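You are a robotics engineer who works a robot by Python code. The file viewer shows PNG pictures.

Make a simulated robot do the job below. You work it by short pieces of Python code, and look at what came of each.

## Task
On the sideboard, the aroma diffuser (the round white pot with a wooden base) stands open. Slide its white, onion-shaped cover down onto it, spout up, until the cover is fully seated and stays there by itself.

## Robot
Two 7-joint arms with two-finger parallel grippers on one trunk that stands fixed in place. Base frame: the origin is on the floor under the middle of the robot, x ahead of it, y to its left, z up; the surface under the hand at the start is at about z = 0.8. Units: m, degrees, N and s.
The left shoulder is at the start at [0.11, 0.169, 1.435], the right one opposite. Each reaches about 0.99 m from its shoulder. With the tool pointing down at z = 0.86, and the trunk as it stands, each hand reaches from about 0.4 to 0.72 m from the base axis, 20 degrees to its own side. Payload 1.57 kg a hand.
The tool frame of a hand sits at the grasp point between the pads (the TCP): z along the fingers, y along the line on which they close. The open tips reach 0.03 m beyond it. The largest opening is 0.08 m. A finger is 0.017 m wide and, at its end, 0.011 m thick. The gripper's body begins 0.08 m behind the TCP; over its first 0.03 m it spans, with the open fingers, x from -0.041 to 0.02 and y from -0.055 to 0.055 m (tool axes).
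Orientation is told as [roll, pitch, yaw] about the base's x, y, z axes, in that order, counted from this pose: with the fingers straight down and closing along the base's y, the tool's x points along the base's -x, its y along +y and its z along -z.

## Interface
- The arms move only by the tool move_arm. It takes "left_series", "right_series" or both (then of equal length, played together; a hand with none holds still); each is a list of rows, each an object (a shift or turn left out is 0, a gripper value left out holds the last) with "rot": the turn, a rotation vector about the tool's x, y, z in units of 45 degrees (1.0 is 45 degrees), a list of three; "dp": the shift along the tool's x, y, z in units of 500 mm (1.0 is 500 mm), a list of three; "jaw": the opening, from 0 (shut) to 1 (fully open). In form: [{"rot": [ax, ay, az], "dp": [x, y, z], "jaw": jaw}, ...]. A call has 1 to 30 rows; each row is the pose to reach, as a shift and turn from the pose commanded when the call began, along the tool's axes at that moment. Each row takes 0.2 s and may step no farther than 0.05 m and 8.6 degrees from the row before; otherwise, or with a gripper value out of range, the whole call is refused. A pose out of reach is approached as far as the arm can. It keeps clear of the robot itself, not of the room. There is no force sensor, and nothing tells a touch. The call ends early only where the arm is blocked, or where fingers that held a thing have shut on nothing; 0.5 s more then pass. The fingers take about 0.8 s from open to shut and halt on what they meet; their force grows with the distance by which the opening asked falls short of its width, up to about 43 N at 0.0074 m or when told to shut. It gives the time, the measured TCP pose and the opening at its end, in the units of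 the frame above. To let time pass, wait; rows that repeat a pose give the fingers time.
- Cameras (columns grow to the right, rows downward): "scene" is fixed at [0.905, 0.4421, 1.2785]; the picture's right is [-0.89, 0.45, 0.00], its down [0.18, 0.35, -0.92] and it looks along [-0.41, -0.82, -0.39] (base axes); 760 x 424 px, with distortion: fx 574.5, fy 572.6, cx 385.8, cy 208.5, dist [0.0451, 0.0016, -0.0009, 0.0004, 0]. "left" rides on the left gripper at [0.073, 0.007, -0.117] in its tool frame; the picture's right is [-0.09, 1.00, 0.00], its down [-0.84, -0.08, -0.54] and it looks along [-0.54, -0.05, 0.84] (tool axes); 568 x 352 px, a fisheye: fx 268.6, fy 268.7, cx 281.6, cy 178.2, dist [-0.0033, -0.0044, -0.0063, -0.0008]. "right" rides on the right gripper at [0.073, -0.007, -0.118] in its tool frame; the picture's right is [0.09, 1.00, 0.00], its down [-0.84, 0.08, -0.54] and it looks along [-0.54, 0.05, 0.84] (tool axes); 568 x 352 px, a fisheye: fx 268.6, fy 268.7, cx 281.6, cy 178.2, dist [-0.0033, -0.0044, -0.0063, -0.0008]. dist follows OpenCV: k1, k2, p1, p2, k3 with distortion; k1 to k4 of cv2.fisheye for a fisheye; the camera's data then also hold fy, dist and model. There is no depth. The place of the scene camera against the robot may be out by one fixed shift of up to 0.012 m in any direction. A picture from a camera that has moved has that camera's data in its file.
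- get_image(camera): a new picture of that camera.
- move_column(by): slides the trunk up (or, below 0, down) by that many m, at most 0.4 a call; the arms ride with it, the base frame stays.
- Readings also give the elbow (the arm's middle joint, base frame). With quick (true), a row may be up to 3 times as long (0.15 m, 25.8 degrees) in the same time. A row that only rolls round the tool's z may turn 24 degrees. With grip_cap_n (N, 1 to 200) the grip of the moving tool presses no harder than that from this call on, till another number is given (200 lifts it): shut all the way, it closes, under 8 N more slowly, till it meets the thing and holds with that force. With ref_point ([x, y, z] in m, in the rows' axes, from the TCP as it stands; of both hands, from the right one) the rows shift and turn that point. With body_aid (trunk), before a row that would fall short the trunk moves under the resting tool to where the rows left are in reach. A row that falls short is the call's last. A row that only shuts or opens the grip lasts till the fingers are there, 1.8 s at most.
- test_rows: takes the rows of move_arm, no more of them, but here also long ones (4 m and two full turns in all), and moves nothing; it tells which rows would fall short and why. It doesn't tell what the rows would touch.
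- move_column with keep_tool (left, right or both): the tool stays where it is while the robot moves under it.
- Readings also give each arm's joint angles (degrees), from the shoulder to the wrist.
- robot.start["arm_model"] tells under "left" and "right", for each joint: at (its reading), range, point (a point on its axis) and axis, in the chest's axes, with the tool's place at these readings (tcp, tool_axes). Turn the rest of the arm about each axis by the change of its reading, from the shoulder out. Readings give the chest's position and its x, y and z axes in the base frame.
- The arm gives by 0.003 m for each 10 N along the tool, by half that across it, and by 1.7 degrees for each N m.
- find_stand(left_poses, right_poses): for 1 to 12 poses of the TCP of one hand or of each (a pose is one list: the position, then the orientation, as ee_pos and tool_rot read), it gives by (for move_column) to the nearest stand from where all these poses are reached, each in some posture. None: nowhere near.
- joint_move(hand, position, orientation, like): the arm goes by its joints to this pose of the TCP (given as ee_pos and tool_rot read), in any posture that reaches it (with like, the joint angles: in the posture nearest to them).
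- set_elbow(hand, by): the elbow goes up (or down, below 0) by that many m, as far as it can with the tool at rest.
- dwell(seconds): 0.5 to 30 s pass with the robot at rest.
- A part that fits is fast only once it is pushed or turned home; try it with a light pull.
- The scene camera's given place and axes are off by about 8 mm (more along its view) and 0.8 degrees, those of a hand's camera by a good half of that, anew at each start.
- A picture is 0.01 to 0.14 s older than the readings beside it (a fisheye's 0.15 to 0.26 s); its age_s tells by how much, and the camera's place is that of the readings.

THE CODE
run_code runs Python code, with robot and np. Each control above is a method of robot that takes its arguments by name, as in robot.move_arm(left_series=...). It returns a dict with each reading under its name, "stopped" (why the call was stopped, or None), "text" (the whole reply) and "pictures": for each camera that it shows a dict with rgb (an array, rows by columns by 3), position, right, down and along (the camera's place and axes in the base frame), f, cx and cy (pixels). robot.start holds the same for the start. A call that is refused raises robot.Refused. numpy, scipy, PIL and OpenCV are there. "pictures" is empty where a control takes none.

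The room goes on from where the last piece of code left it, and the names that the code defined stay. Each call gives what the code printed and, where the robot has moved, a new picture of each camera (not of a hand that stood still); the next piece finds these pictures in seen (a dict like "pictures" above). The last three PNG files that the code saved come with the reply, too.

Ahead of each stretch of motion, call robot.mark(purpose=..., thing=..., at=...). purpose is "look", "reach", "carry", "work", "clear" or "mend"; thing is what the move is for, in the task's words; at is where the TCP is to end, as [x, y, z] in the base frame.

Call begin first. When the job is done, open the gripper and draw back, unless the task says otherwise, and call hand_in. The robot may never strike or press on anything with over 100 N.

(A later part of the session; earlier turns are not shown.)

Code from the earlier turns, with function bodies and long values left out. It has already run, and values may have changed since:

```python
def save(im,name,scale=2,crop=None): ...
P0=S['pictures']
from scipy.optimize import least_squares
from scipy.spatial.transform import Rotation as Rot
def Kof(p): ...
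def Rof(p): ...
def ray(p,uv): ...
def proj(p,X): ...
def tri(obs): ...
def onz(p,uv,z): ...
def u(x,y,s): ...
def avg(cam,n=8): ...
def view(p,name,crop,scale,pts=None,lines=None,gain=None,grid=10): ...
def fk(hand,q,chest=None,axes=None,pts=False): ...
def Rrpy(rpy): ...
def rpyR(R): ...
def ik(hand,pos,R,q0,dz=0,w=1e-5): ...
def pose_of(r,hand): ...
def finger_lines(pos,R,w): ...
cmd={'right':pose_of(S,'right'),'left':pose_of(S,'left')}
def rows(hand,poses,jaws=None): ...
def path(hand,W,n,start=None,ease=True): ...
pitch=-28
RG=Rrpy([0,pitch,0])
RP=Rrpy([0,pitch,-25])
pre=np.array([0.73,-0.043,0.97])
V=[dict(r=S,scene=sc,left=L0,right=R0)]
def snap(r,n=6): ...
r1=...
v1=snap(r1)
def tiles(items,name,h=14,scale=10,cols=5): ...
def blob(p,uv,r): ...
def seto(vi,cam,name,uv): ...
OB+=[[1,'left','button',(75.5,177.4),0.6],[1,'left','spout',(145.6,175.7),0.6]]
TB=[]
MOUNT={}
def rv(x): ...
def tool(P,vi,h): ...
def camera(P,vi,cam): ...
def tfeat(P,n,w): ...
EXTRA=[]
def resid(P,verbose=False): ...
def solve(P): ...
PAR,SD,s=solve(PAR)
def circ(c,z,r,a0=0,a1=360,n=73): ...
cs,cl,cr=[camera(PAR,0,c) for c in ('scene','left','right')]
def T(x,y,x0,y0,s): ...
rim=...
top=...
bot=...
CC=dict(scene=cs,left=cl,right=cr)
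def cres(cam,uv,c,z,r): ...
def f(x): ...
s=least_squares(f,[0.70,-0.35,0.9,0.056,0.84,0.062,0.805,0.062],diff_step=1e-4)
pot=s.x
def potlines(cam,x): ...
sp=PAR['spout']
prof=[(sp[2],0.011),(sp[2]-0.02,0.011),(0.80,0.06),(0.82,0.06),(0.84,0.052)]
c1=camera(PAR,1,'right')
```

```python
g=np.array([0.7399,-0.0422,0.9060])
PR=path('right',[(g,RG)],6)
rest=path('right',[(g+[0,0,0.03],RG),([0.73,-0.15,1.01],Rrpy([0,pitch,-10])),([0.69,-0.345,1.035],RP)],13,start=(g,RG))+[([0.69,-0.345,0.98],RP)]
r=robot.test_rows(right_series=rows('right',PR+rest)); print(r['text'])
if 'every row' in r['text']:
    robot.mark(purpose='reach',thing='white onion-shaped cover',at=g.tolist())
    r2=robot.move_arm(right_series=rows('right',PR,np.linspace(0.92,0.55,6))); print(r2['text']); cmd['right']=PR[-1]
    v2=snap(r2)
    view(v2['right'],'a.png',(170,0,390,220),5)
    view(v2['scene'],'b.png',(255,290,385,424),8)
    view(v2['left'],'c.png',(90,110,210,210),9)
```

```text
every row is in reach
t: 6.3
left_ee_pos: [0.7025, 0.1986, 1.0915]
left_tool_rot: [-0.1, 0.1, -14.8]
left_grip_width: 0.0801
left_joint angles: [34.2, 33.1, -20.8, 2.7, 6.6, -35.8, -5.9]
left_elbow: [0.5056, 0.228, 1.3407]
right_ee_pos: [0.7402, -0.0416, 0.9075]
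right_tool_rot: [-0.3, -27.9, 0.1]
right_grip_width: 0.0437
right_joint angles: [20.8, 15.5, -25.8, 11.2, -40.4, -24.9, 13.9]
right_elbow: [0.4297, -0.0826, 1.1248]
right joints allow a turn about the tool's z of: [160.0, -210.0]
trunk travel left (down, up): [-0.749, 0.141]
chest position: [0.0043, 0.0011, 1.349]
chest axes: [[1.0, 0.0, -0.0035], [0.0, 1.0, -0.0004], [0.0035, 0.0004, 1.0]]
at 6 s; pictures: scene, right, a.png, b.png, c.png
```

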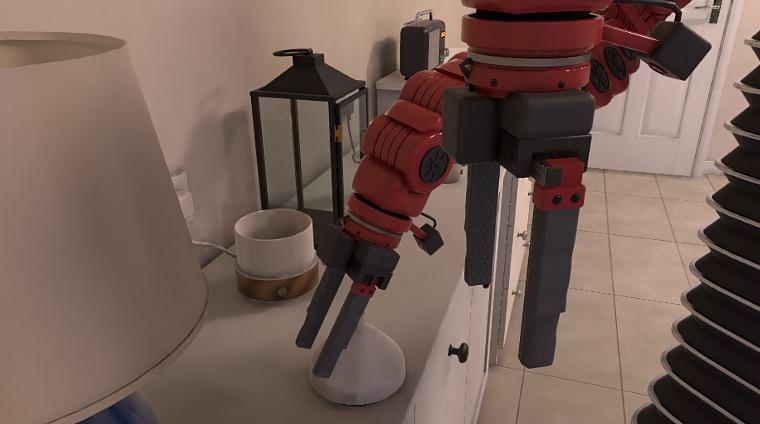

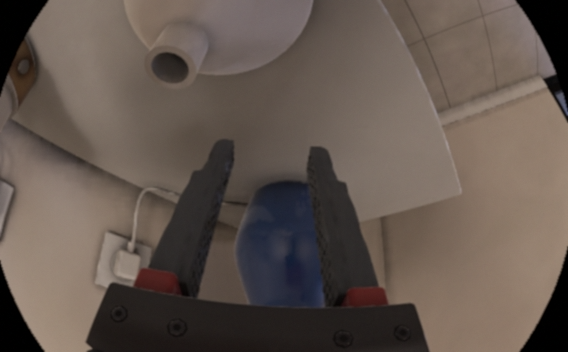

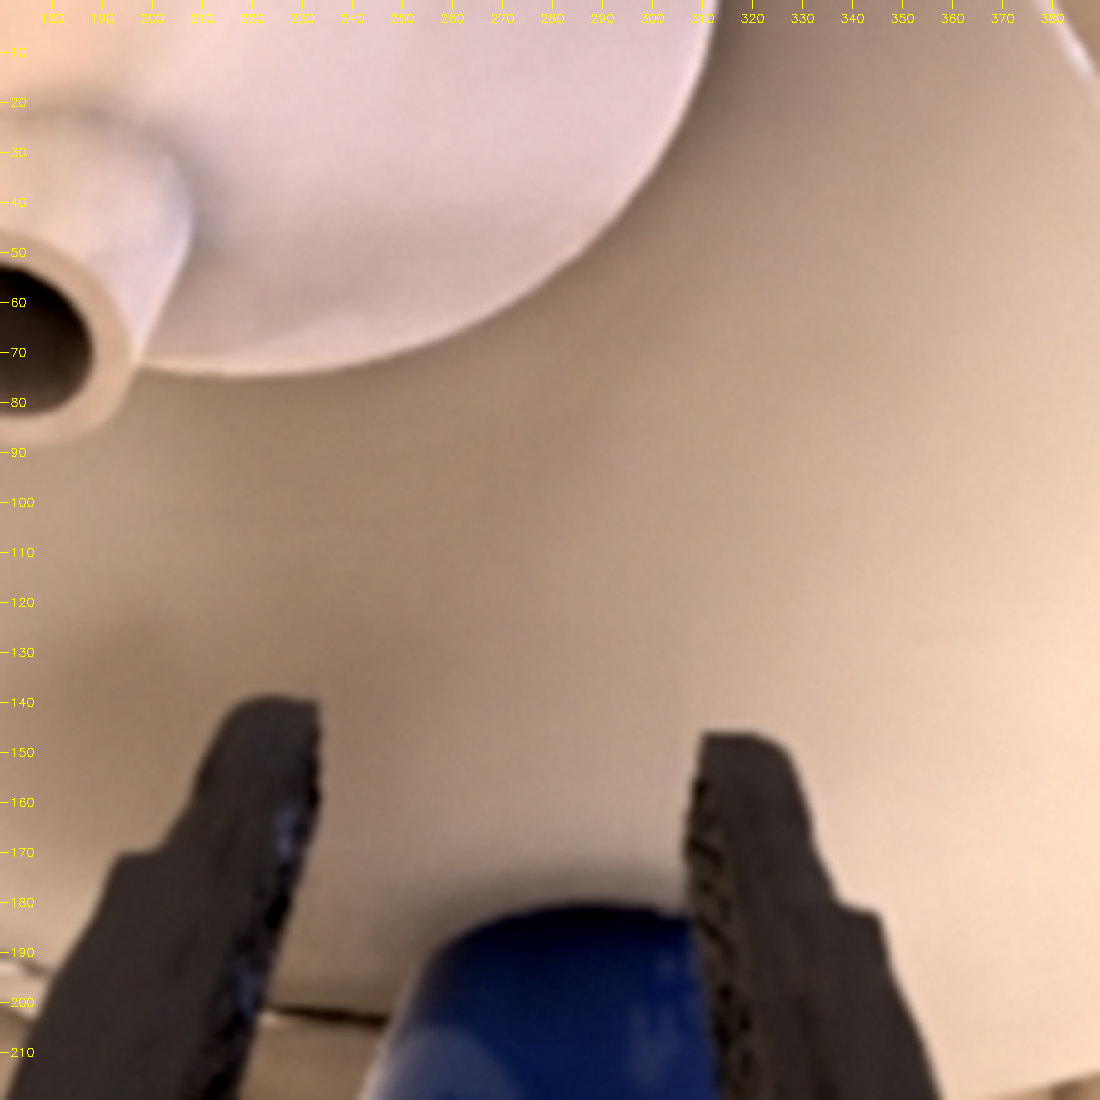

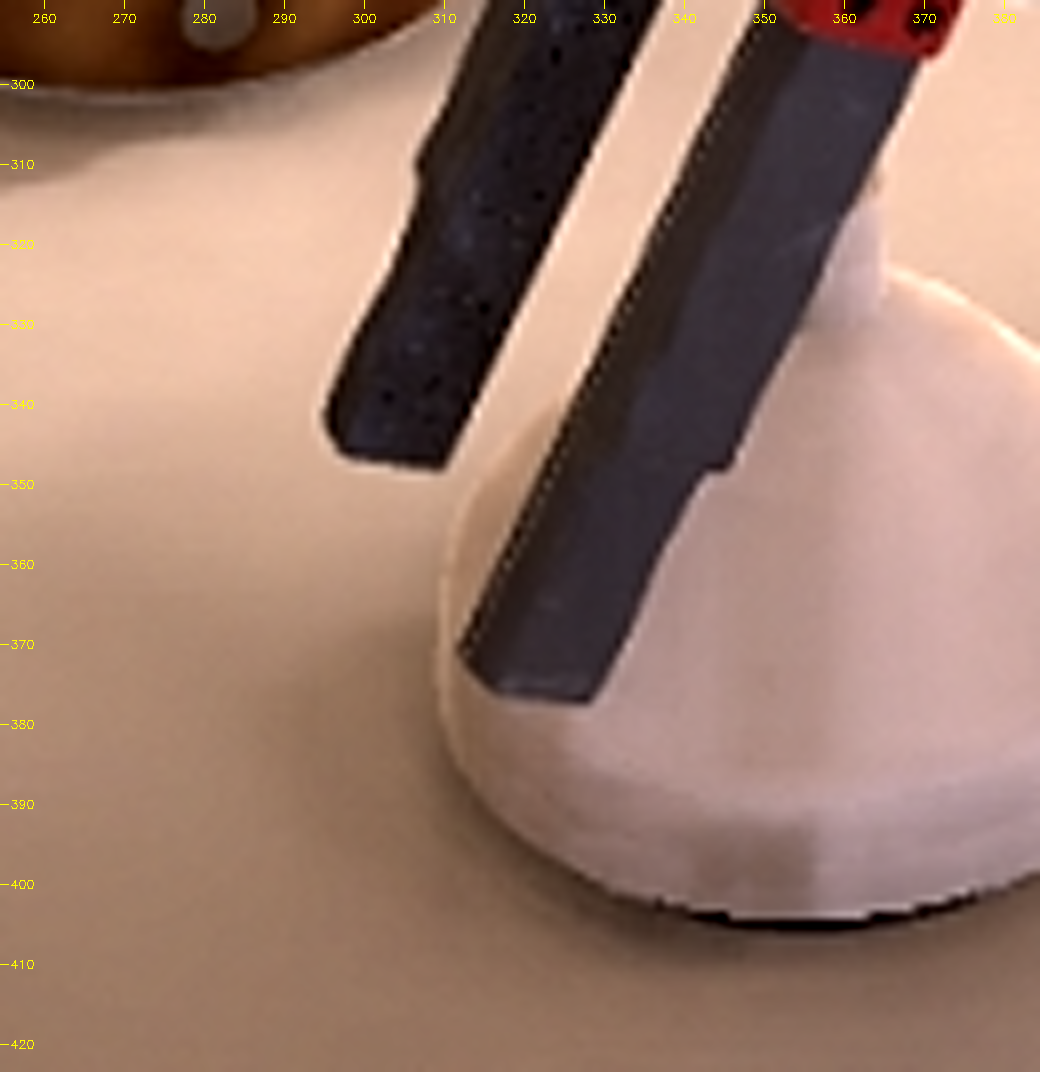

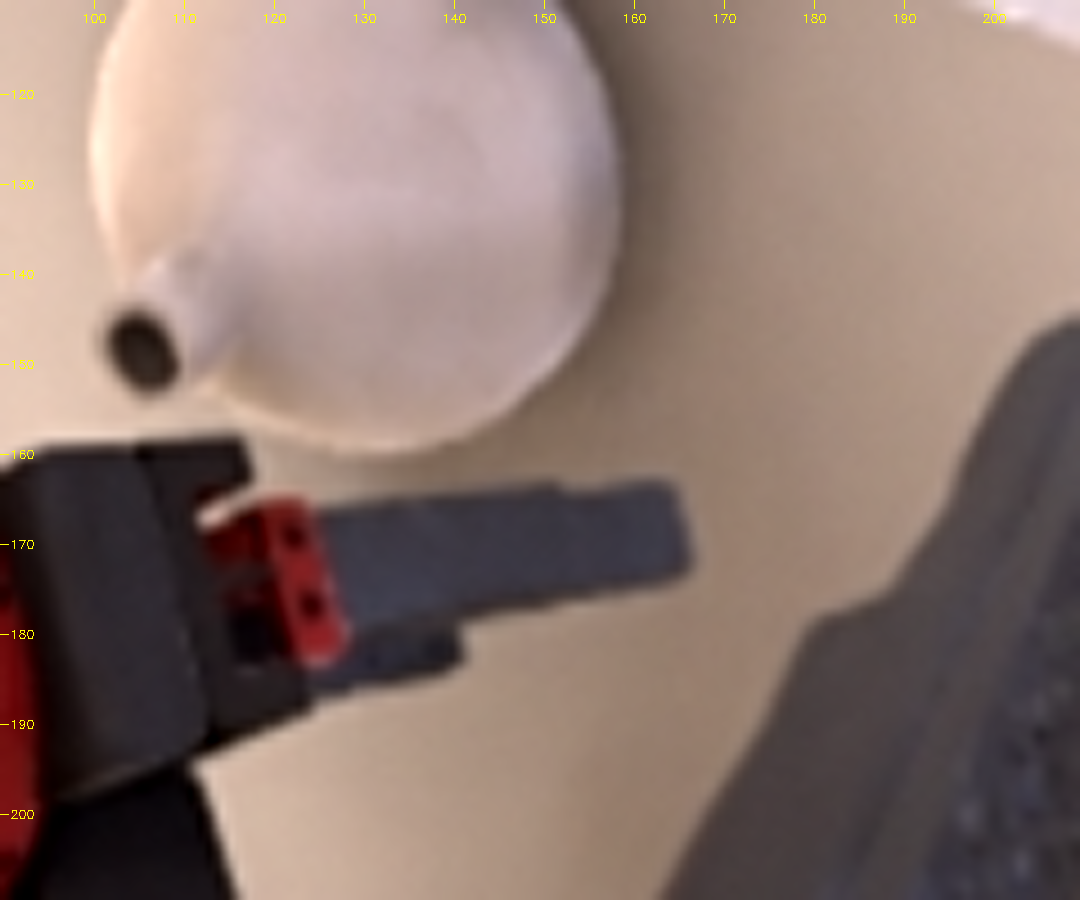

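```python
PAR['d2right']=np.zeros(6)
a=blob(v2['right'],(170,67),26); b=blob(v2['left'],(105.3,148.5),6.5); print(a,b)
X,e=tri([(camera(PAR,2,'right'),a),(camera(PAR,2,'left'),b)]); print(X,e,X-PAR['spout'])
prof=[(X[2],0.011),(X[2]-0.019,0.011),(0.803,0.055),(0.808,0.058),(0.826,0.058)]
c=camera(PAR,2,'scene'); view(c,'a.png',(295,295,425,420),9,lines=[proj(c,circ(X,z,r)) for z,r in prof])
c=camera(PAR,2,'left'); view(c,'b.png',(90,85,170,170),12,lines=[proj(c,circ(X,z,r)) for z,r in prof])
c=camera(PAR,2,'right')
its=[(c,a,'spout')]+[(c,proj(c,PAR[n])[0],n) for n in ('button','tcorner')]
p,R=tool(PAR,2,'right')
for cam in ('scene','left','right'):
    c=camera(PAR,2,cam)
    for n in {'scene':['A','B','D','S1','S2'],'left':['S1','S2'],'right':list('ABCD')}[cam]:
        its.append((c,proj(c,p+R@tfeat(PAR,n,0.0437))[0],cam+n))
tiles(its,'c.png')
```

```text
[169.6722  66.8192] [105.472 148.687]
[ 0.6804 -0.0834  0.8965] [array([-1.3,  1.4]), array([ 0.2, -0.4])] [-0.068  -0.0408 -0.0002]
at 6 s; pictures: a.png, b.png, c.png
```

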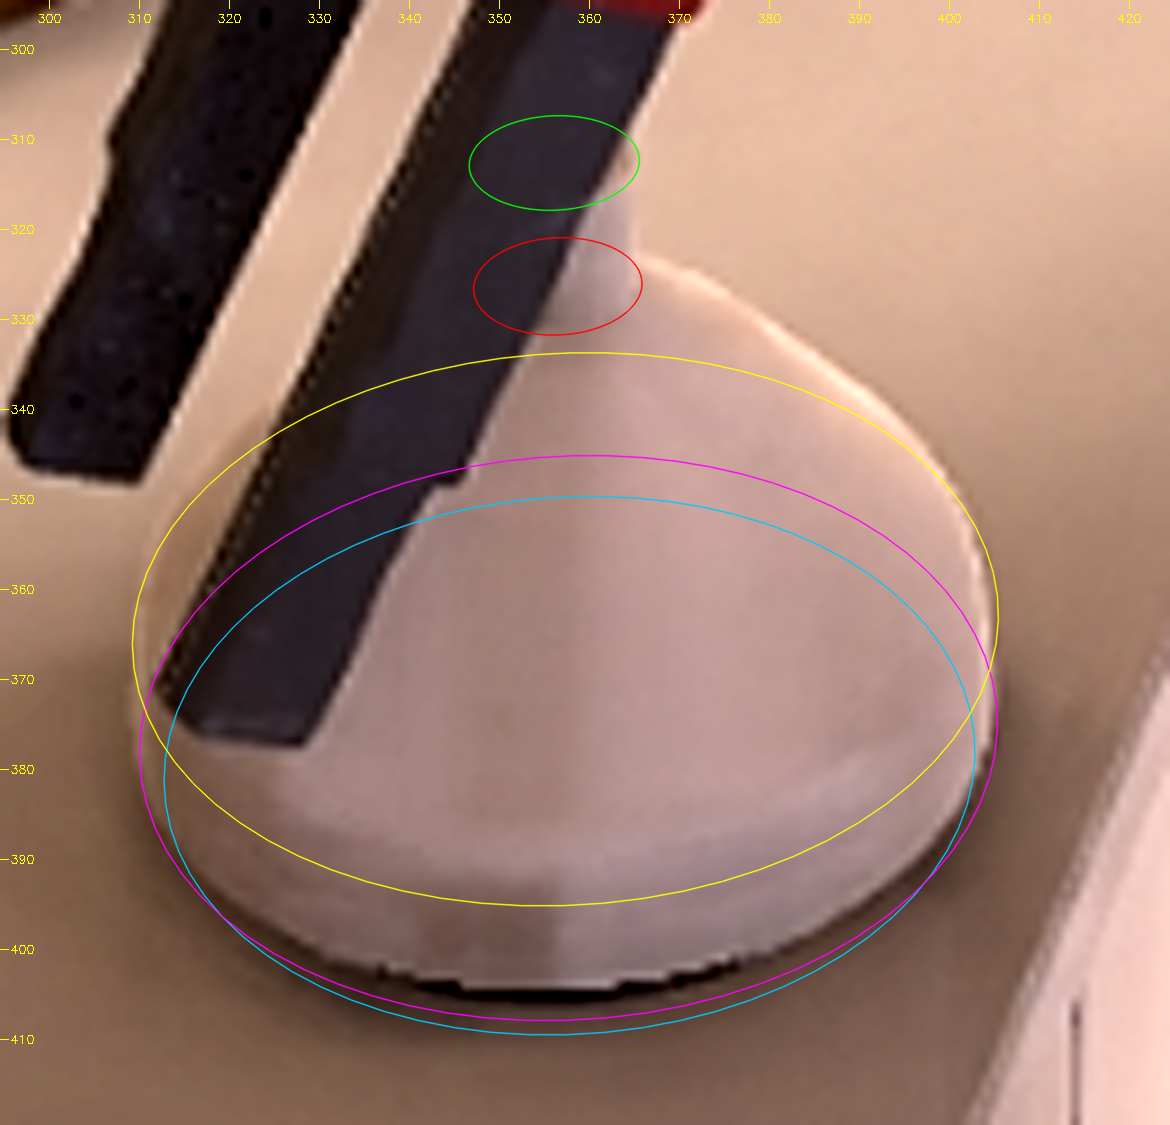

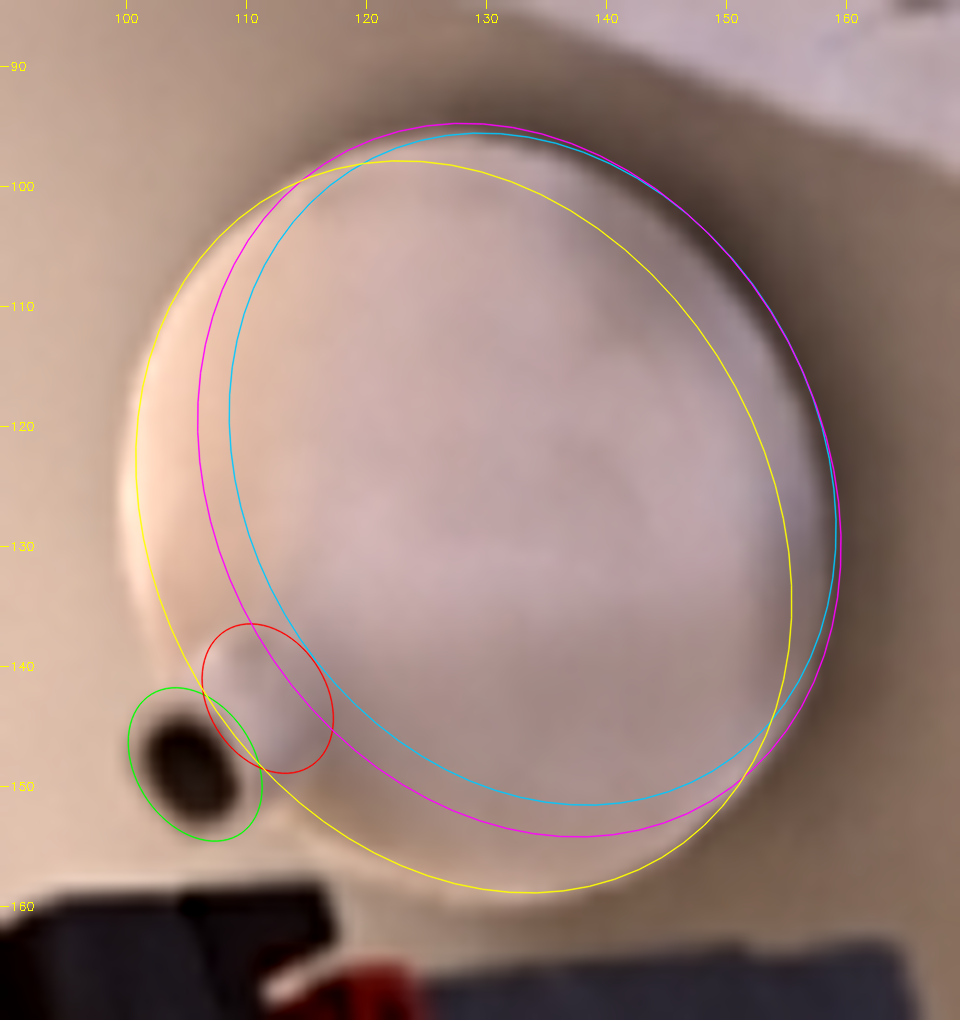

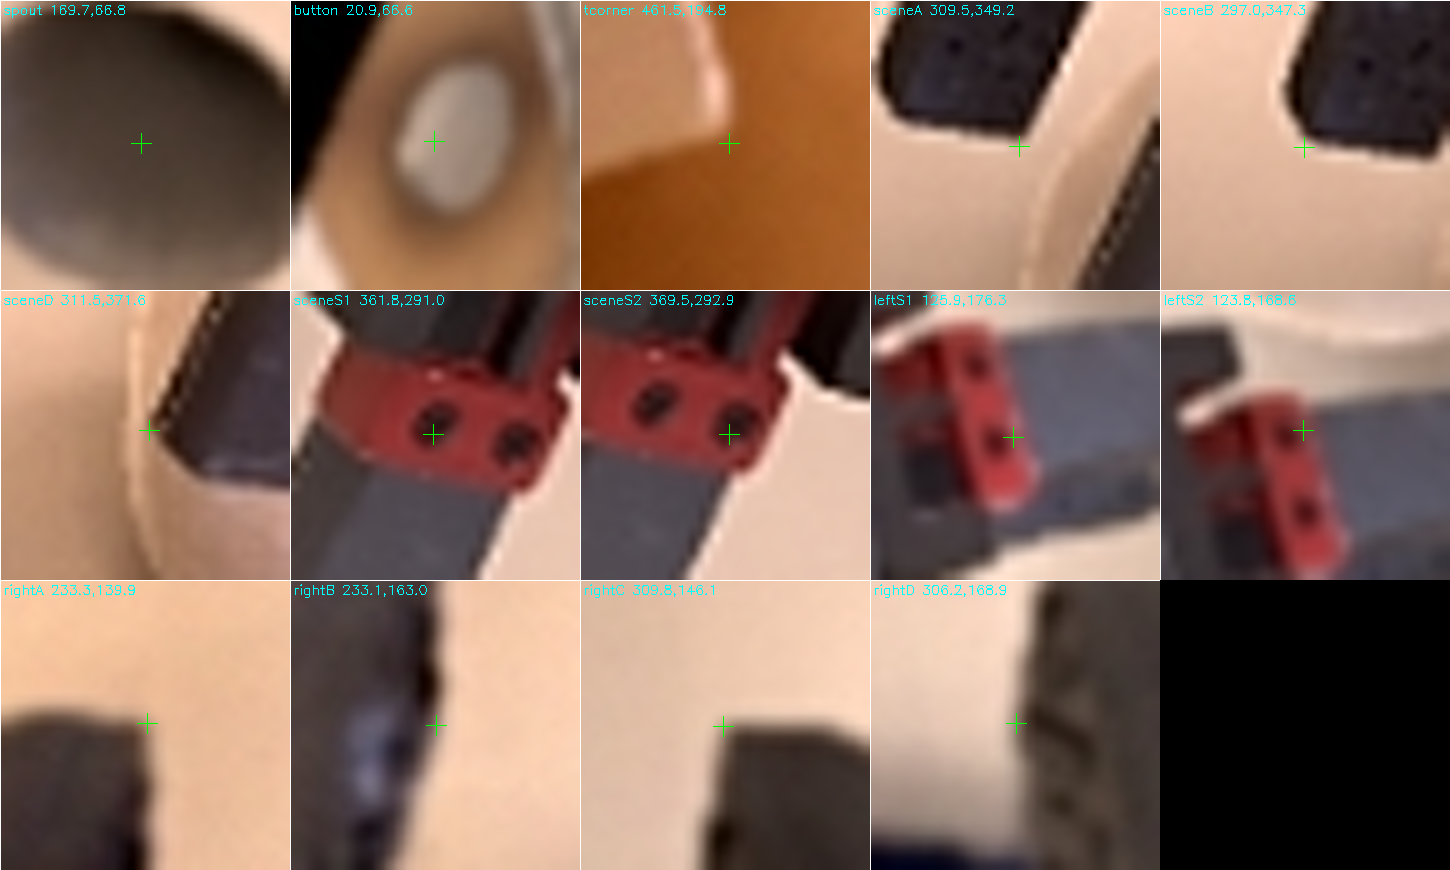

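```python
OB+=[[2,'right','spout2',(169.3,67.3),0.7],[2,'left','spout2',tuple(b),0.3],[2,'right','button',(22.9,66.1),0.7],[2,'right','tcorner',(461.4,193.6),0.7]]
TB+=[(2,'scene','right','A',(309.9,348.2),0.7),(2,'scene','right','B',(297.3,346.6),0.7),(2,'scene','right','D',(312,371.3),0.7),(2,'scene','right','S1',(362.1,289.8),0.4),(2,'scene','right','S2',(370,291.9),0.4),(2,'left','right','S1',(124.2,176.8),0.4),(2,'left','right','S2',(122.1,168.8),0.4)]
OB.append([2,'left','switch',tuple(blob(v2['left'],(246.7,241.7),7)-blob(v1['left'],(246.7,241.7),7)+[246.7,241.7]),0.4]); print(OB[-1])
def remount():
    for h in ('left','right'):
        ts=[];Rs=[]
        for v in V:
            p,R=pose_of(v['r'],h); ts.append((v[h]['position']-p)@R); Rs.append(R.T@Rof(v[h]))
        print(h,np.array(ts))
        MOUNT[h]=(np.mean(ts,0),Rot.from_matrix(np.array(Rs)).mean().as_matrix())
remount()
_mp={}
def meanpose(vi,h):
    if (vi,h) not in _mp:
        v=V[vi]; p,R=pose_of(v['r'],h); R2=Rof(v[h])@MOUNT[h][1].T; p2=v[h]['position']-R2@MOUNT[h][0]
        print(vi,h,p,p2,rpyR(R),rpyR(R2))
        _mp[vi,h]=((p+p2)/2,Rot.from_matrix(np.array([R,R2])).mean().as_matrix())
    return _mp[vi,h]
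def tool(P,vi,h):
    p,R=meanpose(vi,h); k='d%d%s'%(vi,h)
    if k in P: p=p+P[k][:3]; R=rv(P[k][3:])@R
    return p,R
PAR['d2left']=np.zeros(6);PAR['spout2']=X
PAR,SD,s=solve(PAR)
print(np.sqrt(np.mean(s.fun**2)))
for k in PAR: print(k,PAR[k],SD[k])
for vi in (1,2): p,R=tool(PAR,vi,'right'); print(p,rpyR(R))
print(pre,g)
```

```text
[2, 'left', 'switch', (np.float64(246.31585949623212), np.float64(241.69167434533216)), 0.4]
left [[ 0.0727  0.0067 -0.1183]
 [ 0.0724  0.0076 -0.1183]
 [ 0.0724  0.0077 -0.1182]]
right [[ 0.0732 -0.0065 -0.1181]
 [ 0.0733 -0.0065 -0.1164]
 [ 0.0746 -0.0071 -0.1171]]
0 left [0.7079 0.0813 1.0909] [0.7074 0.0807 1.0907] [ 0.1  0.1 -0. ] [0.0297 0.2549 0.1218]
0 right [ 0.6125 -0.3662  1.1783] [ 0.6128 -0.3659  1.1791] [0.1 0.  0. ] [0.137  0.0948 0.0499]
1 right [ 0.7293 -0.0436  0.9716] [ 0.7301 -0.0434  0.9712] [  0.  -27.8   0. ] [ -0.0332 -27.8382   0.0322]
1 left [0.7024 0.1985 1.0914] [0.7027 0.1987 1.0915] [ -0.1   0.1 -14.8] [ -0.0505   0.022  -14.8782]
2 right [ 0.7402 -0.0416  0.9075] [ 0.7395 -0.0421  0.9071] [ -0.3 -27.9   0.1] [ -0.2776 -27.9571   0.0118]
2 left [0.7025 0.1986 1.0915] [0.7028 0.1989 1.0915] [ -0.1   0.1 -14.8] [ -0.0789   0.0229 -14.8432]
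0.38894892813821547
c_scene [ 0.0031 -0.0018 -0.0076  0.      0.0057  0.0066] [0.0016 0.0012 0.0014 0.0021 0.0022 0.0033]
c_left [ 0.0015 -0.0039 -0.0016  0.0002  0.0006 -0.0042] [0.001  0.0003 0.0016 0.0033 0.0018 0.0018]
c_right [0.0014 0.0063 0.0012 0.0031 0.0001 0.0009] [0.001  0.0002 0.0016 0.0034 0.0016 0.0019]
fing [ 0.0079  0.0008  0.0269 -0.    ] [0.0001 0.0002 0.0014 0.0009]
S1 [-0.0055  0.0573 -0.0769] [0.001  0.0009 0.0014]
S2 [ 0.0042  0.057  -0.0766] [0.001  0.0009 0.0015]
body [ 0.0221  0.0317 -0.0933  0.0174 -0.0933] [0.0042 0.0024 0.0023 0.0013 0.0023]
button [ 0.7119 -0.2841  0.8259] [0.0014 0.0018 0.002 ]
tcorner [0.9294 0.2702 0.8014] [0.0022 0.0018 0.0022]
hingeL [ 0.5679 -0.395   0.8522] [0.0016 0.0015 0.0023]
knob1 [ 0.4284 -0.2163  0.6627] [0.0051 0.0071 0.0076]
spout [ 0.7488 -0.0426  0.8965] [0.0011 0.0004 0.0014]
switch [0.9244 0.0507 0.8945] [0.0014 0.0007 0.0016]
eaveB [ 0.6777 -0.5017  1.079 ] [0.0015 0.0015 0.002 ]
d0left [ 0.0002 -0.0003  0.0001 -0.0003 -0.0005  0.0004] [0.0003 0.0004 0.0003 0.0012 0.0013 0.0013]
d0right [-0.     -0.      0.      0.     -0.0002 -0.0002] [0.0004 0.0004 0.0004 0.0013 0.0014 0.0014]
d1left [-0.0001 -0.      0.     -0.0006 -0.      0.0001] [0.0003 0.0003 0.0003 0.0012 0.0013 0.0013]
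d1right [-0.      0.0003 -0.0003  0.0004  0.0007  0.    ] [0.0003 0.0003 0.0003 0.0013 0.0014 0.0013]
d2right [-0.     -0.0002  0.0003 -0.     -0.      0.    ] [0.0003 0.0004 0.0004 0.0013 0.0014 0.0014]
d2left [-0.      0.0002 -0.0002  0.001   0.     -0.0002] [0.0004 0.0004 0.0004 0.0014 0.0014 0.0014]
spout2 [ 0.6813 -0.0845  0.8947] [0.0013 0.0009 0.0018]
[ 0.7296 -0.0432  0.9711] [  0.0121 -27.7799   0.0034]
[ 0.7399 -0.042   0.9076] [ -0.2899 -27.9303   0.0591]
[ 0.73  -0.043  0.97 ] [ 0.7399 -0.0422  0.906 ]
at 6 s; pictures: none, as the robot has not moved
```

```python
sp=np.array([0.6811,-0.0843,0.8957])
def grasp_for(pitch,yaw):
    R=Rrpy([0,pitch,yaw]); th=np.radians(-pitch)
    fw=np.array([np.cos(np.radians(yaw)),np.sin(np.radians(yaw)),0])
    tip=sp+fw*0.0065*np.tan(th)+[0,0,-0.019+0.002+0.008*np.sin(th)]
    return tip-0.027*R[:,2],R
for pitch in [0,-8,-12,-16,-20,-28]:
  for yg,yp in [(0,-20),(-12,-12),(-18,-18)]:
    g2,RG2=grasp_for(pitch,yg);RP=Rrpy([0,pitch,yp])
    PR=path('right',[([0.722,-0.053,0.937],Rrpy([0,-28*0.7+pitch*0.3,yg*0.3])),(g2+[0.006,0.002,0.036],RG2),(g2,RG2)],9)
    off=RP@RG2.T@(g2-sp); h=np.array([0.6985,-0.349,0.9907])+off
    rest=path('right',[(g2+[0,0,0.03],RG2),([0.68,-0.17,1.025],Rrpy([0,pitch,(yg+yp)/2])),(h+[0,0,0.035],RP)],13,start=(g2,RG2))+[(h,RP),(h-[0,0,0.012],RP),(h+[0,0,0.05],RP)]
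    r=robot.test_rows(right_series=rows('right',PR+rest)); print(pitch,yg,yp,g2,h,r['text'][:150])
```

```text
0 0 -20 [ 0.6811 -0.0843  0.9057] [ 0.6985 -0.349   1.0007] every row is in reach
0 -12 -12 [ 0.6811 -0.0843  0.9057] [ 0.6985 -0.349   1.0007] every row is in reach
0 -18 -18 [ 0.6811 -0.0843  0.9057] [ 0.6985 -0.349   1.0007] every row is in reach
-8 0 -20 [ 0.6783 -0.0843  0.9066] [ 0.6958 -0.348   1.0016] every row is in reach
-8 -12 -12 [ 0.6783 -0.0837  0.9066] [ 0.6957 -0.3484  1.0016] every row is in reach
-8 -18 -18 [ 0.6784 -0.0834  0.9066] [ 0.6958 -0.3481  1.0016] every row is in reach
-12 0 -20 [ 0.6769 -0.0843  0.9068] [ 0.6945 -0.3476  1.0018] every row is in reach
-12 -12 -12 [ 0.677  -0.0834  0.9068] [ 0.6944 -0.3481  1.0018] every row is in reach
-12 -18 -18 [ 0.6771 -0.083   0.9068] [ 0.6945 -0.3477  1.0018] every row is in reach
-16 0 -20 [ 0.6755 -0.0843  0.9069] [ 0.6933 -0.3471  1.0019] every row is in reach
-16 -12 -12 [ 0.6756 -0.0831  0.9069] [ 0.693  -0.3478  1.0019] every row is in reach
-16 -18 -18 [ 0.6758 -0.0826  0.9069] [ 0.6932 -0.3473  1.0019] every row is in reach
-20 0 -20 [ 0.6742 -0.0843  0.9068] [ 0.692  -0.3467  1.0018] every row is in reach
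-20 -12 -12 [ 0.6744 -0.0829  0.9068] [ 0.6918 -0.3476  1.0018] every row is in reach
-20 -18 -18 [ 0.6746 -0.0822  0.9068] [ 0.692  -0.3469  1.0018] every row is in reach
-28 0 -20 [ 0.6719 -0.0843  0.9063] [ 0.6898 -0.3458  1.0013] every row is in reach
-28 -12 -12 [ 0.6721 -0.0824  0.9063] [ 0.6895 -0.3471  1.0013] every row is in reach
-28 -18 -18 [ 0.6723 -0.0815  0.9063] [ 0.6897 -0.3462  1.0013] every row is in reach
at 6 s; pictures: scene
```

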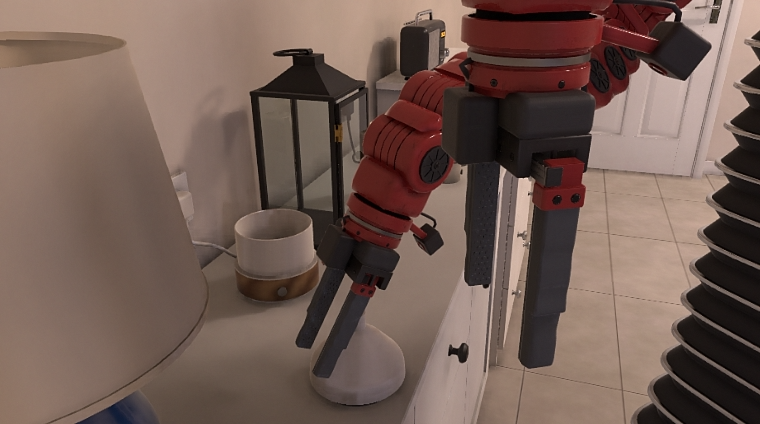

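```python
pitch=-10;yg=-15
g2,RG2=grasp_for(pitch,yg); g2c=g2-[0,0,0.001]
PR=path('right',[([0.724,-0.052,0.939],Rrpy([0,-28*0.7+pitch*0.3,yg*0.3])),(g2c+[0.006,0.002,0.038],RG2),(g2c,RG2)],10)
for p,R in PR: print(p,p+0.027*R[:,2],rpyR(R))
robot.mark(purpose='mend',thing='white onion-shaped cover',at=g2.tolist())
r3=robot.move_arm(right_series=rows('right',PR)); print(r3['text']); cmd['right']=PR[-1]
v3=snap(r3)
c=camera(PAR,3,'right')
prof=[(sp[2],0.011),(sp[2]-0.019,0.011),(0.812,0.058),(0.828,0.058)]
view(c,'a.png',(160,10,390,220),5,lines=[proj(c,circ(sp,z,r)) for z,r in prof])
c=camera(PAR,3,'scene')
view(c,'b.png',(295,275,425,420),7,lines=[proj(c,circ(sp,z,r)) for z,r in prof])
```

```text
[ 0.7377 -0.0434  0.914 ] [ 0.75   -0.0435  0.89  ] [  0.0348 -27.0417  -0.8143]
[ 0.7337 -0.0458  0.9258] [ 0.7453 -0.0462  0.9015] [  0.0584 -25.5208  -2.0911]
[ 0.7275 -0.0497  0.9366] [ 0.7383 -0.0504  0.9119] [  0.0343 -23.5781  -3.6987]
[ 0.7184 -0.056   0.9403] [ 0.7278 -0.0569  0.915 ] [  0.164  -20.6164  -6.2095]
[ 0.7043 -0.0667  0.9423] [ 0.712  -0.0678  0.9164] [  0.2999 -16.8414  -9.3853]
[ 0.6905 -0.0771  0.9434] [ 0.6965 -0.0783  0.9171] [  0.2186 -13.065  -12.4964]
[ 0.6831 -0.0816  0.9434] [ 0.6876 -0.0828  0.9168] [  0. -10. -15.]
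[ 0.6797 -0.0827  0.9324] [ 0.6842 -0.084   0.9058] [  0. -10. -15.]
[ 0.678  -0.0833  0.9166] [ 0.6825 -0.0845  0.89  ] [  0. -10. -15.]
[ 0.6777 -0.0834  0.9057] [ 0.6822 -0.0846  0.8791] [  0. -10. -15.]
t: 9.0
left_ee_pos: [0.7024, 0.1986, 1.0915]
left_tool_rot: [-0.1, 0.1, -14.8]
left_grip_width: 0.0801
left_joint angles: [34.2, 33.1, -20.8, 2.7, 6.6, -35.8, -5.9]
left_elbow: [0.5056, 0.228, 1.3407]
right_ee_pos: [0.6762, -0.0829, 0.9067]
right_tool_rot: [-0.1, -9.9, -15.1]
right_grip_width: 0.0437
right_joint angles: [20.2, 16.1, -24.5, 13.4, -36.3, -33.6, 22.2]
right_elbow: [0.4382, -0.0988, 1.1386]
right joints allow a turn about the tool's z of: [150.0, -210.0]
trunk travel left (down, up): [-0.749, 0.141]
chest position: [0.0042, 0.0011, 1.349]
chest axes: [[1.0, 0.0, -0.0034], [0.0, 1.0, -0.0004], [0.0034, 0.0004, 1.0]]
3 right [ 0.6762 -0.0829  0.9067] [ 0.6759 -0.0837  0.9067] [ -0.1  -9.9 -15.1] [ -0.0497  -9.8253 -15.1672]
at 9 s; pictures: scene, right, a.png, b.png
```

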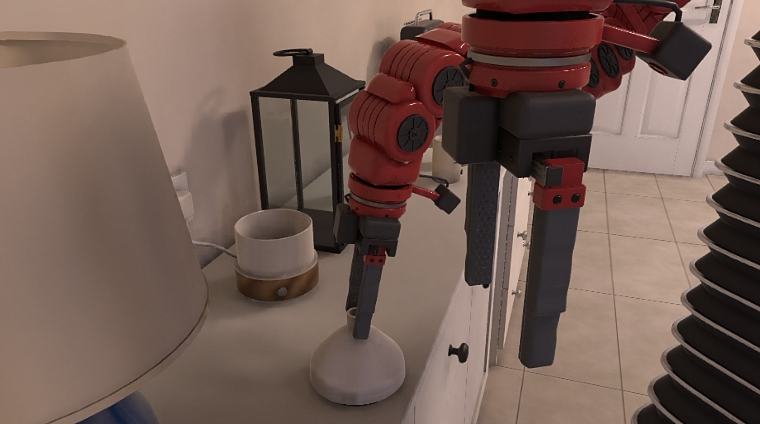

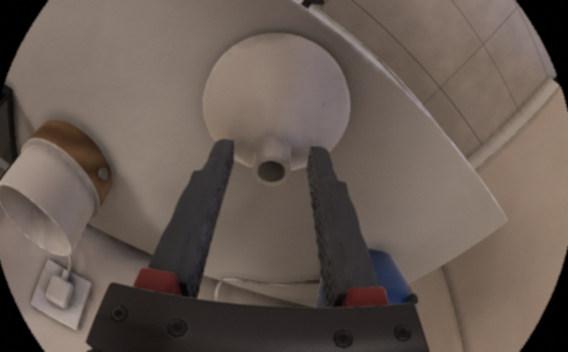

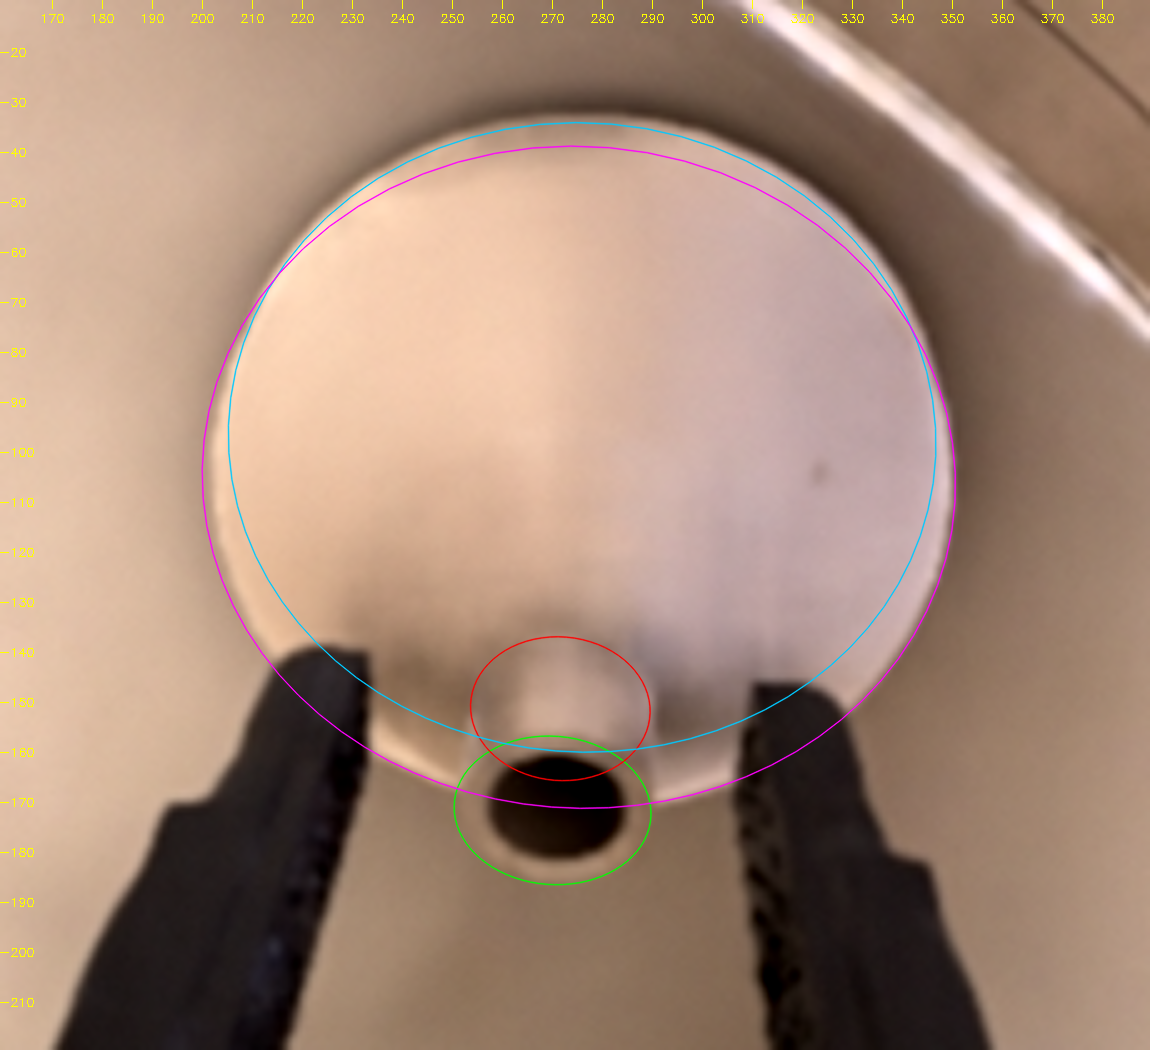

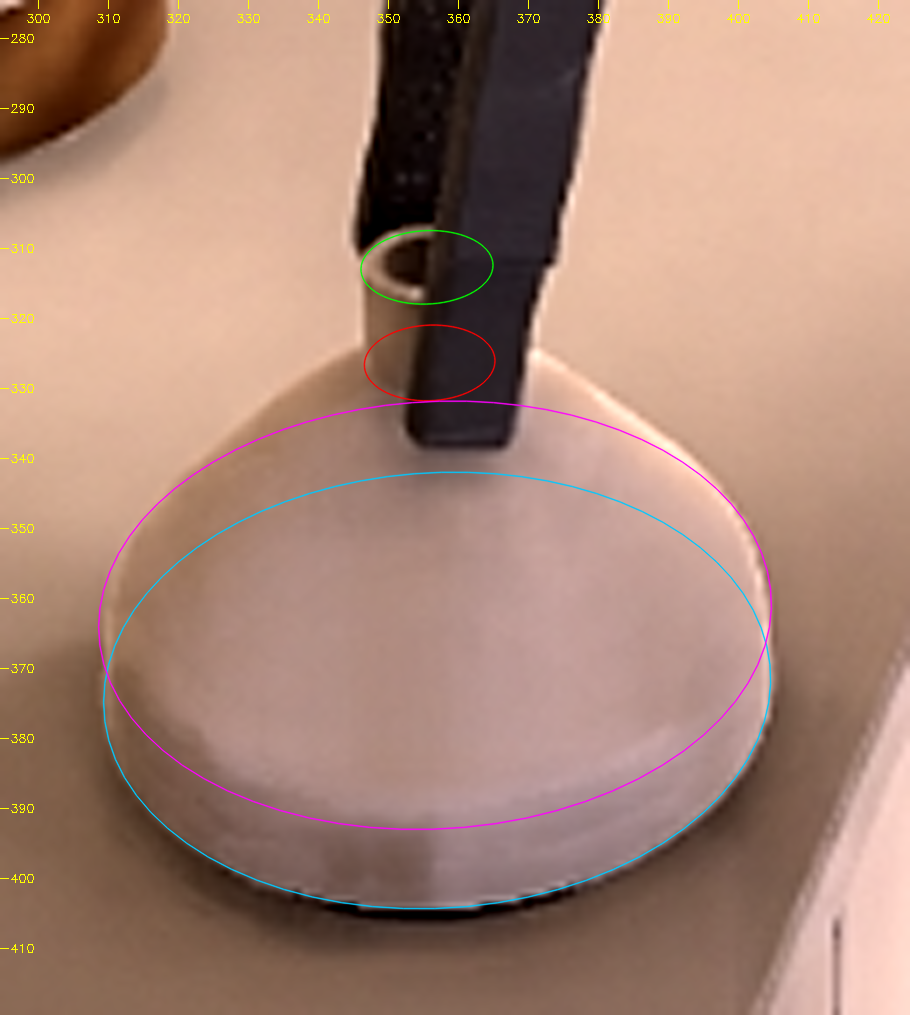

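```python
robot.mark(purpose='reach',thing='white onion-shaped cover',at=g2.tolist())
r4=robot.move_arm(right_series=rows('right',[cmd['right']],0.0),grip_cap_n=35); print(r4['text'])
v4=snap(r4)
c=camera(PAR,4,'right')
view(c,'a.png',(160,10,390,220),5,lines=[proj(c,circ(sp,z,r)) for z,r in prof])
view(c,'c.png',(0,105,130,270),7,lines=potlines(c,pot))
c=camera(PAR,4,'scene')
view(c,'b.png',(295,275,425,420),7,lines=[proj(c,circ(sp,z,r)) for z,r in prof])
```

```text
t: 10.1
left_ee_pos: [0.7024, 0.1986, 1.0916]
left_tool_rot: [-0.1, 0.1, -14.8]
left_grip_width: 0.0801
left_joint angles: [34.2, 33.1, -20.8, 2.7, 6.6, -35.8, -5.9]
left_elbow: [0.507, 0.2311, 1.3407]
right_ee_pos: [0.676, -0.083, 0.9062]
right_tool_rot: [-0.2, -9.8, -15.2]
right_grip_width: 0.0209
right_joint angles: [20.2, 16.1, -24.4, 13.4, -36.2, -33.6, 22.3]
right_elbow: [0.4382, -0.0988, 1.1386]
right joints allow a turn about the tool's z of: [150.0, -210.0]
trunk travel left (down, up): [-0.749, 0.141]
chest position: [0.0041, 0.0011, 1.349]
chest axes: [[1.0, 0.0, -0.0034], [0.0, 1.0, -0.0004], [0.0034, 0.0004, 1.0]]
4 right [ 0.676  -0.083   0.9062] [ 0.6757 -0.0838  0.9062] [ -0.2  -9.8 -15.2] [ -0.1101  -9.7368 -15.1883]
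at 10 s; pictures: scene, right, a.png, c.png, b.png
```

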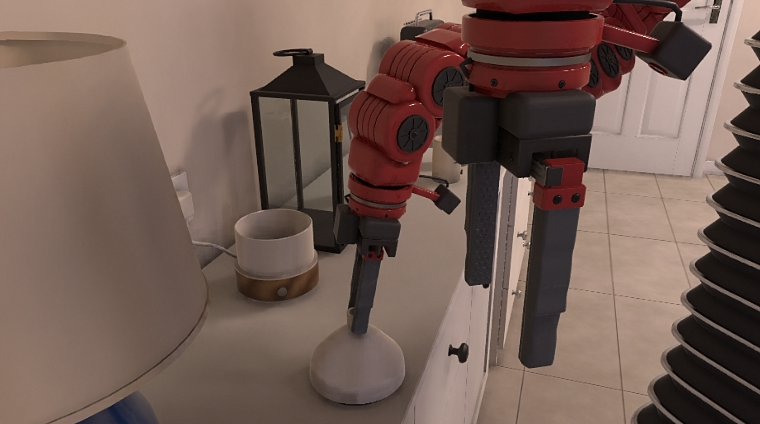

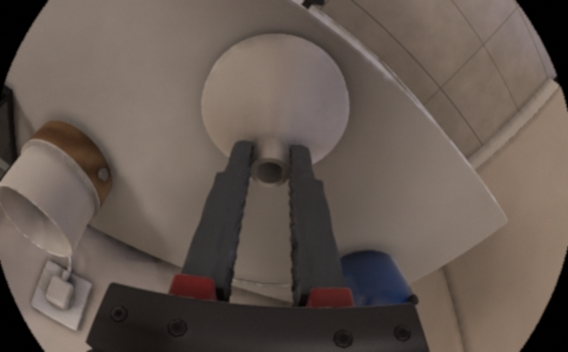

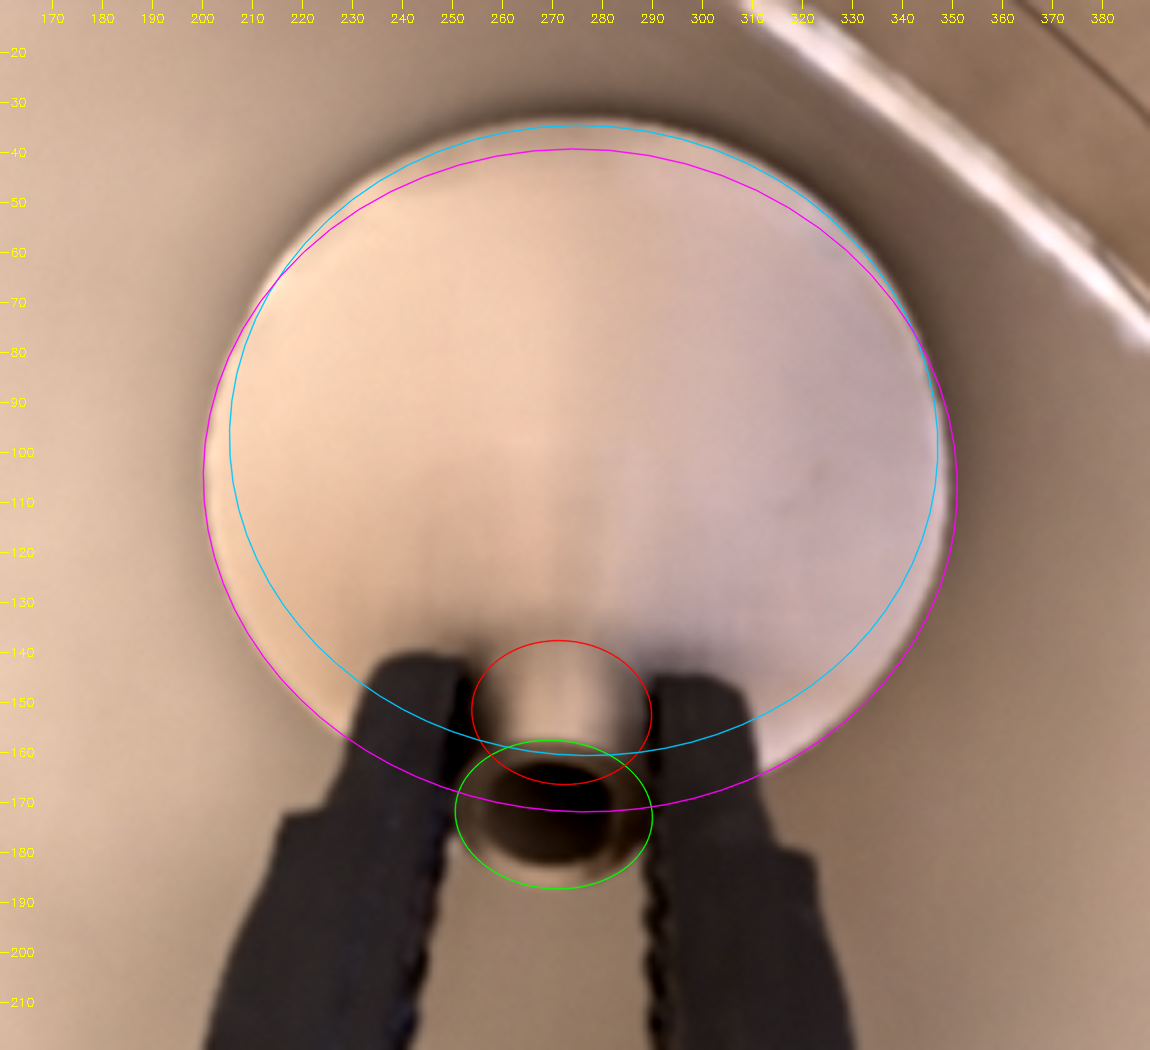

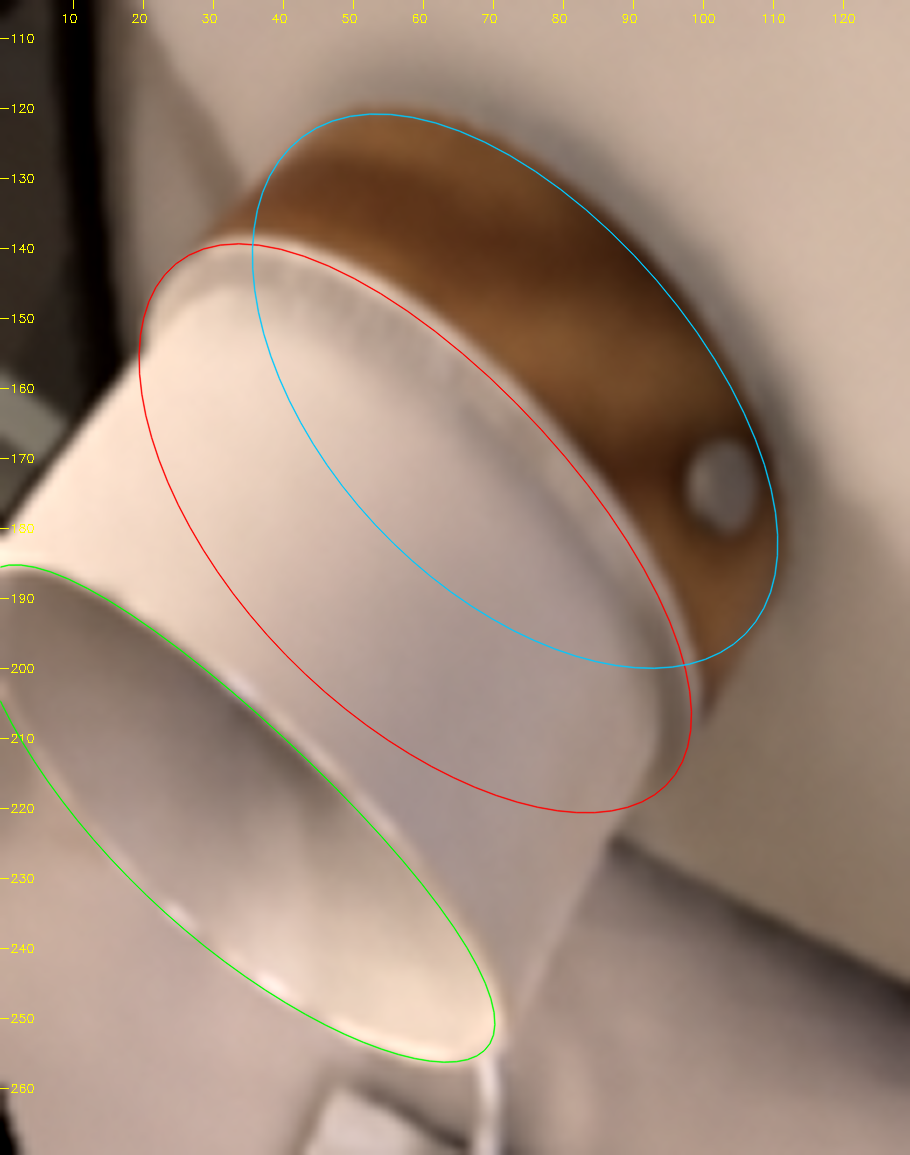

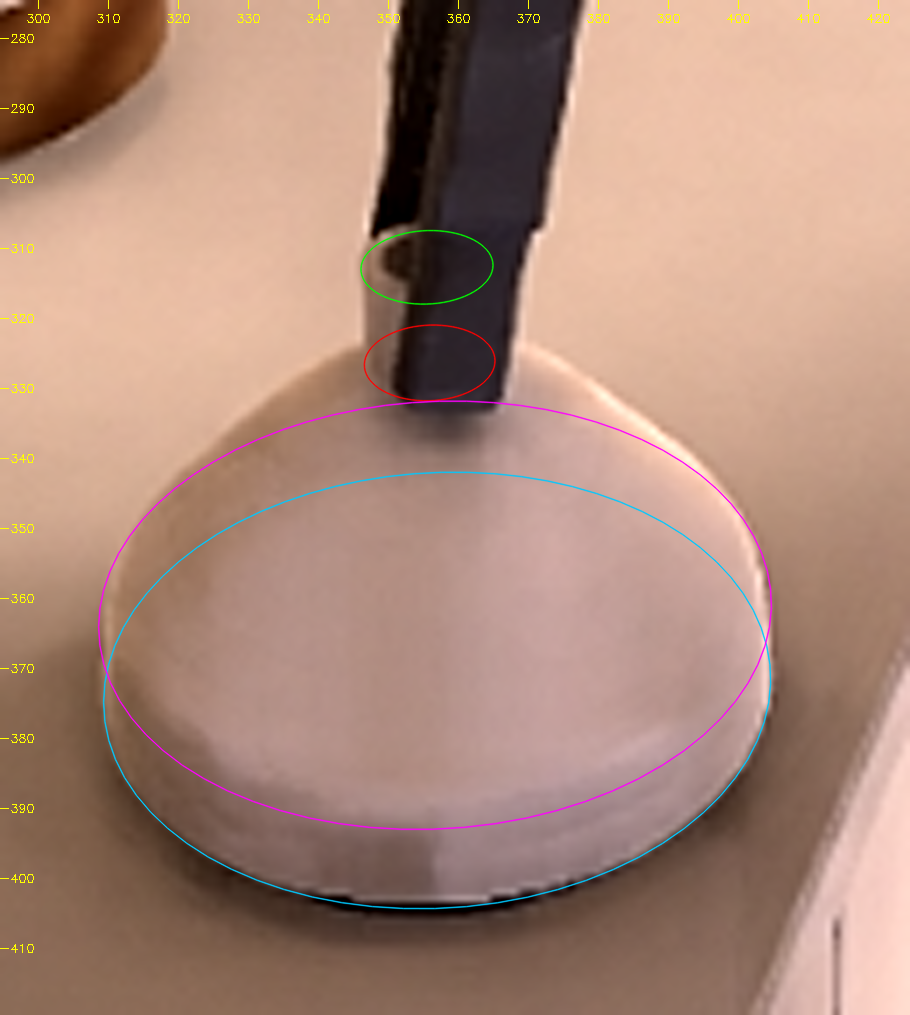

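```python
c0=cmd['right'][0].copy()
hov=c0+[0.0172,-0.264,0.128]
PR=path('right',[(c0+[0,-0.002,0.03],RG2),(c0+[0.006,-0.06,0.112],RG2),(c0+[0.011,-0.14,0.138],RG2),(hov,RG2)],16)
r=robot.test_rows(right_series=rows('right',PR+[(hov-[0,0,0.045],RG2)])); print(r['text'])
if 'every row' in r['text']:
    robot.mark(purpose='carry',thing='white onion-shaped cover',at=hov.tolist())
    r5=robot.move_arm(right_series=rows('right',PR)); print(r5['text']); cmd['right']=PR[-1]
    v5=snap(r5)
    p4,R4=tool(PAR,4,'right');p5,R5=tool(PAR,5,'right')
    sp4=np.array([0.6808,-0.0848,0.8957])
    prof=[(sp4[2],0.011),(0.8125,0.058),(0.802,0.0545)]
    def covlines(c,p,R): return [proj(c,(circ(sp4,z,r)-p4)@R4@R.T+p) for z,r in prof]
    c=camera(PAR,5,'right'); view(c,'a.png',(160,0,390,200),5,lines=covlines(c,p5,R5)[:2]+potlines(c,pot))
    c=camera(PAR,5,'scene'); view(c,'b.png',(210,130,340,310),6,lines=covlines(c,p5,R5)+potlines(c,pot))
    view(c,'c.png',(215,170,330,260),11)
```

```text
every row is in reach
t: 14.5
left_ee_pos: [0.703, 0.1979, 1.092]
left_tool_rot: [-0.1, 0.1, -14.8]
left_grip_width: 0.0801
left_joint angles: [34.2, 33.1, -20.8, 2.7, 6.5, -35.8, -5.9]
left_elbow: [0.5031, 0.2313, 1.3415]
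right_ee_pos: [0.6941, -0.3457, 1.036]
right_tool_rot: [-0.1, -9.9, -15.1]
right_grip_width: 0.0208
right_joint angles: [60.0, 27.6, -29.3, 5.6, -8.4, -32.9, 11.1]
right_elbow: [0.4513, -0.3212, 1.2701]
right joints allow a turn about the tool's z of: [170.0, -180.0]
trunk travel left (down, up): [-0.749, 0.141]
chest position: [0.0045, -0.0009, 1.3486]
chest axes: [[1.0, 0.0, -0.0035], [0.0, 1.0, 0.0004], [0.0035, -0.0004, 1.0]]
5 right [ 0.6941 -0.3457  1.036 ] [ 0.6937 -0.3468  1.0366] [ -0.1  -9.9 -15.1] [ -0.0454  -9.8722 -15.184 ]
at 15 s; pictures: scene, right, a.png, b.png, c.png
```

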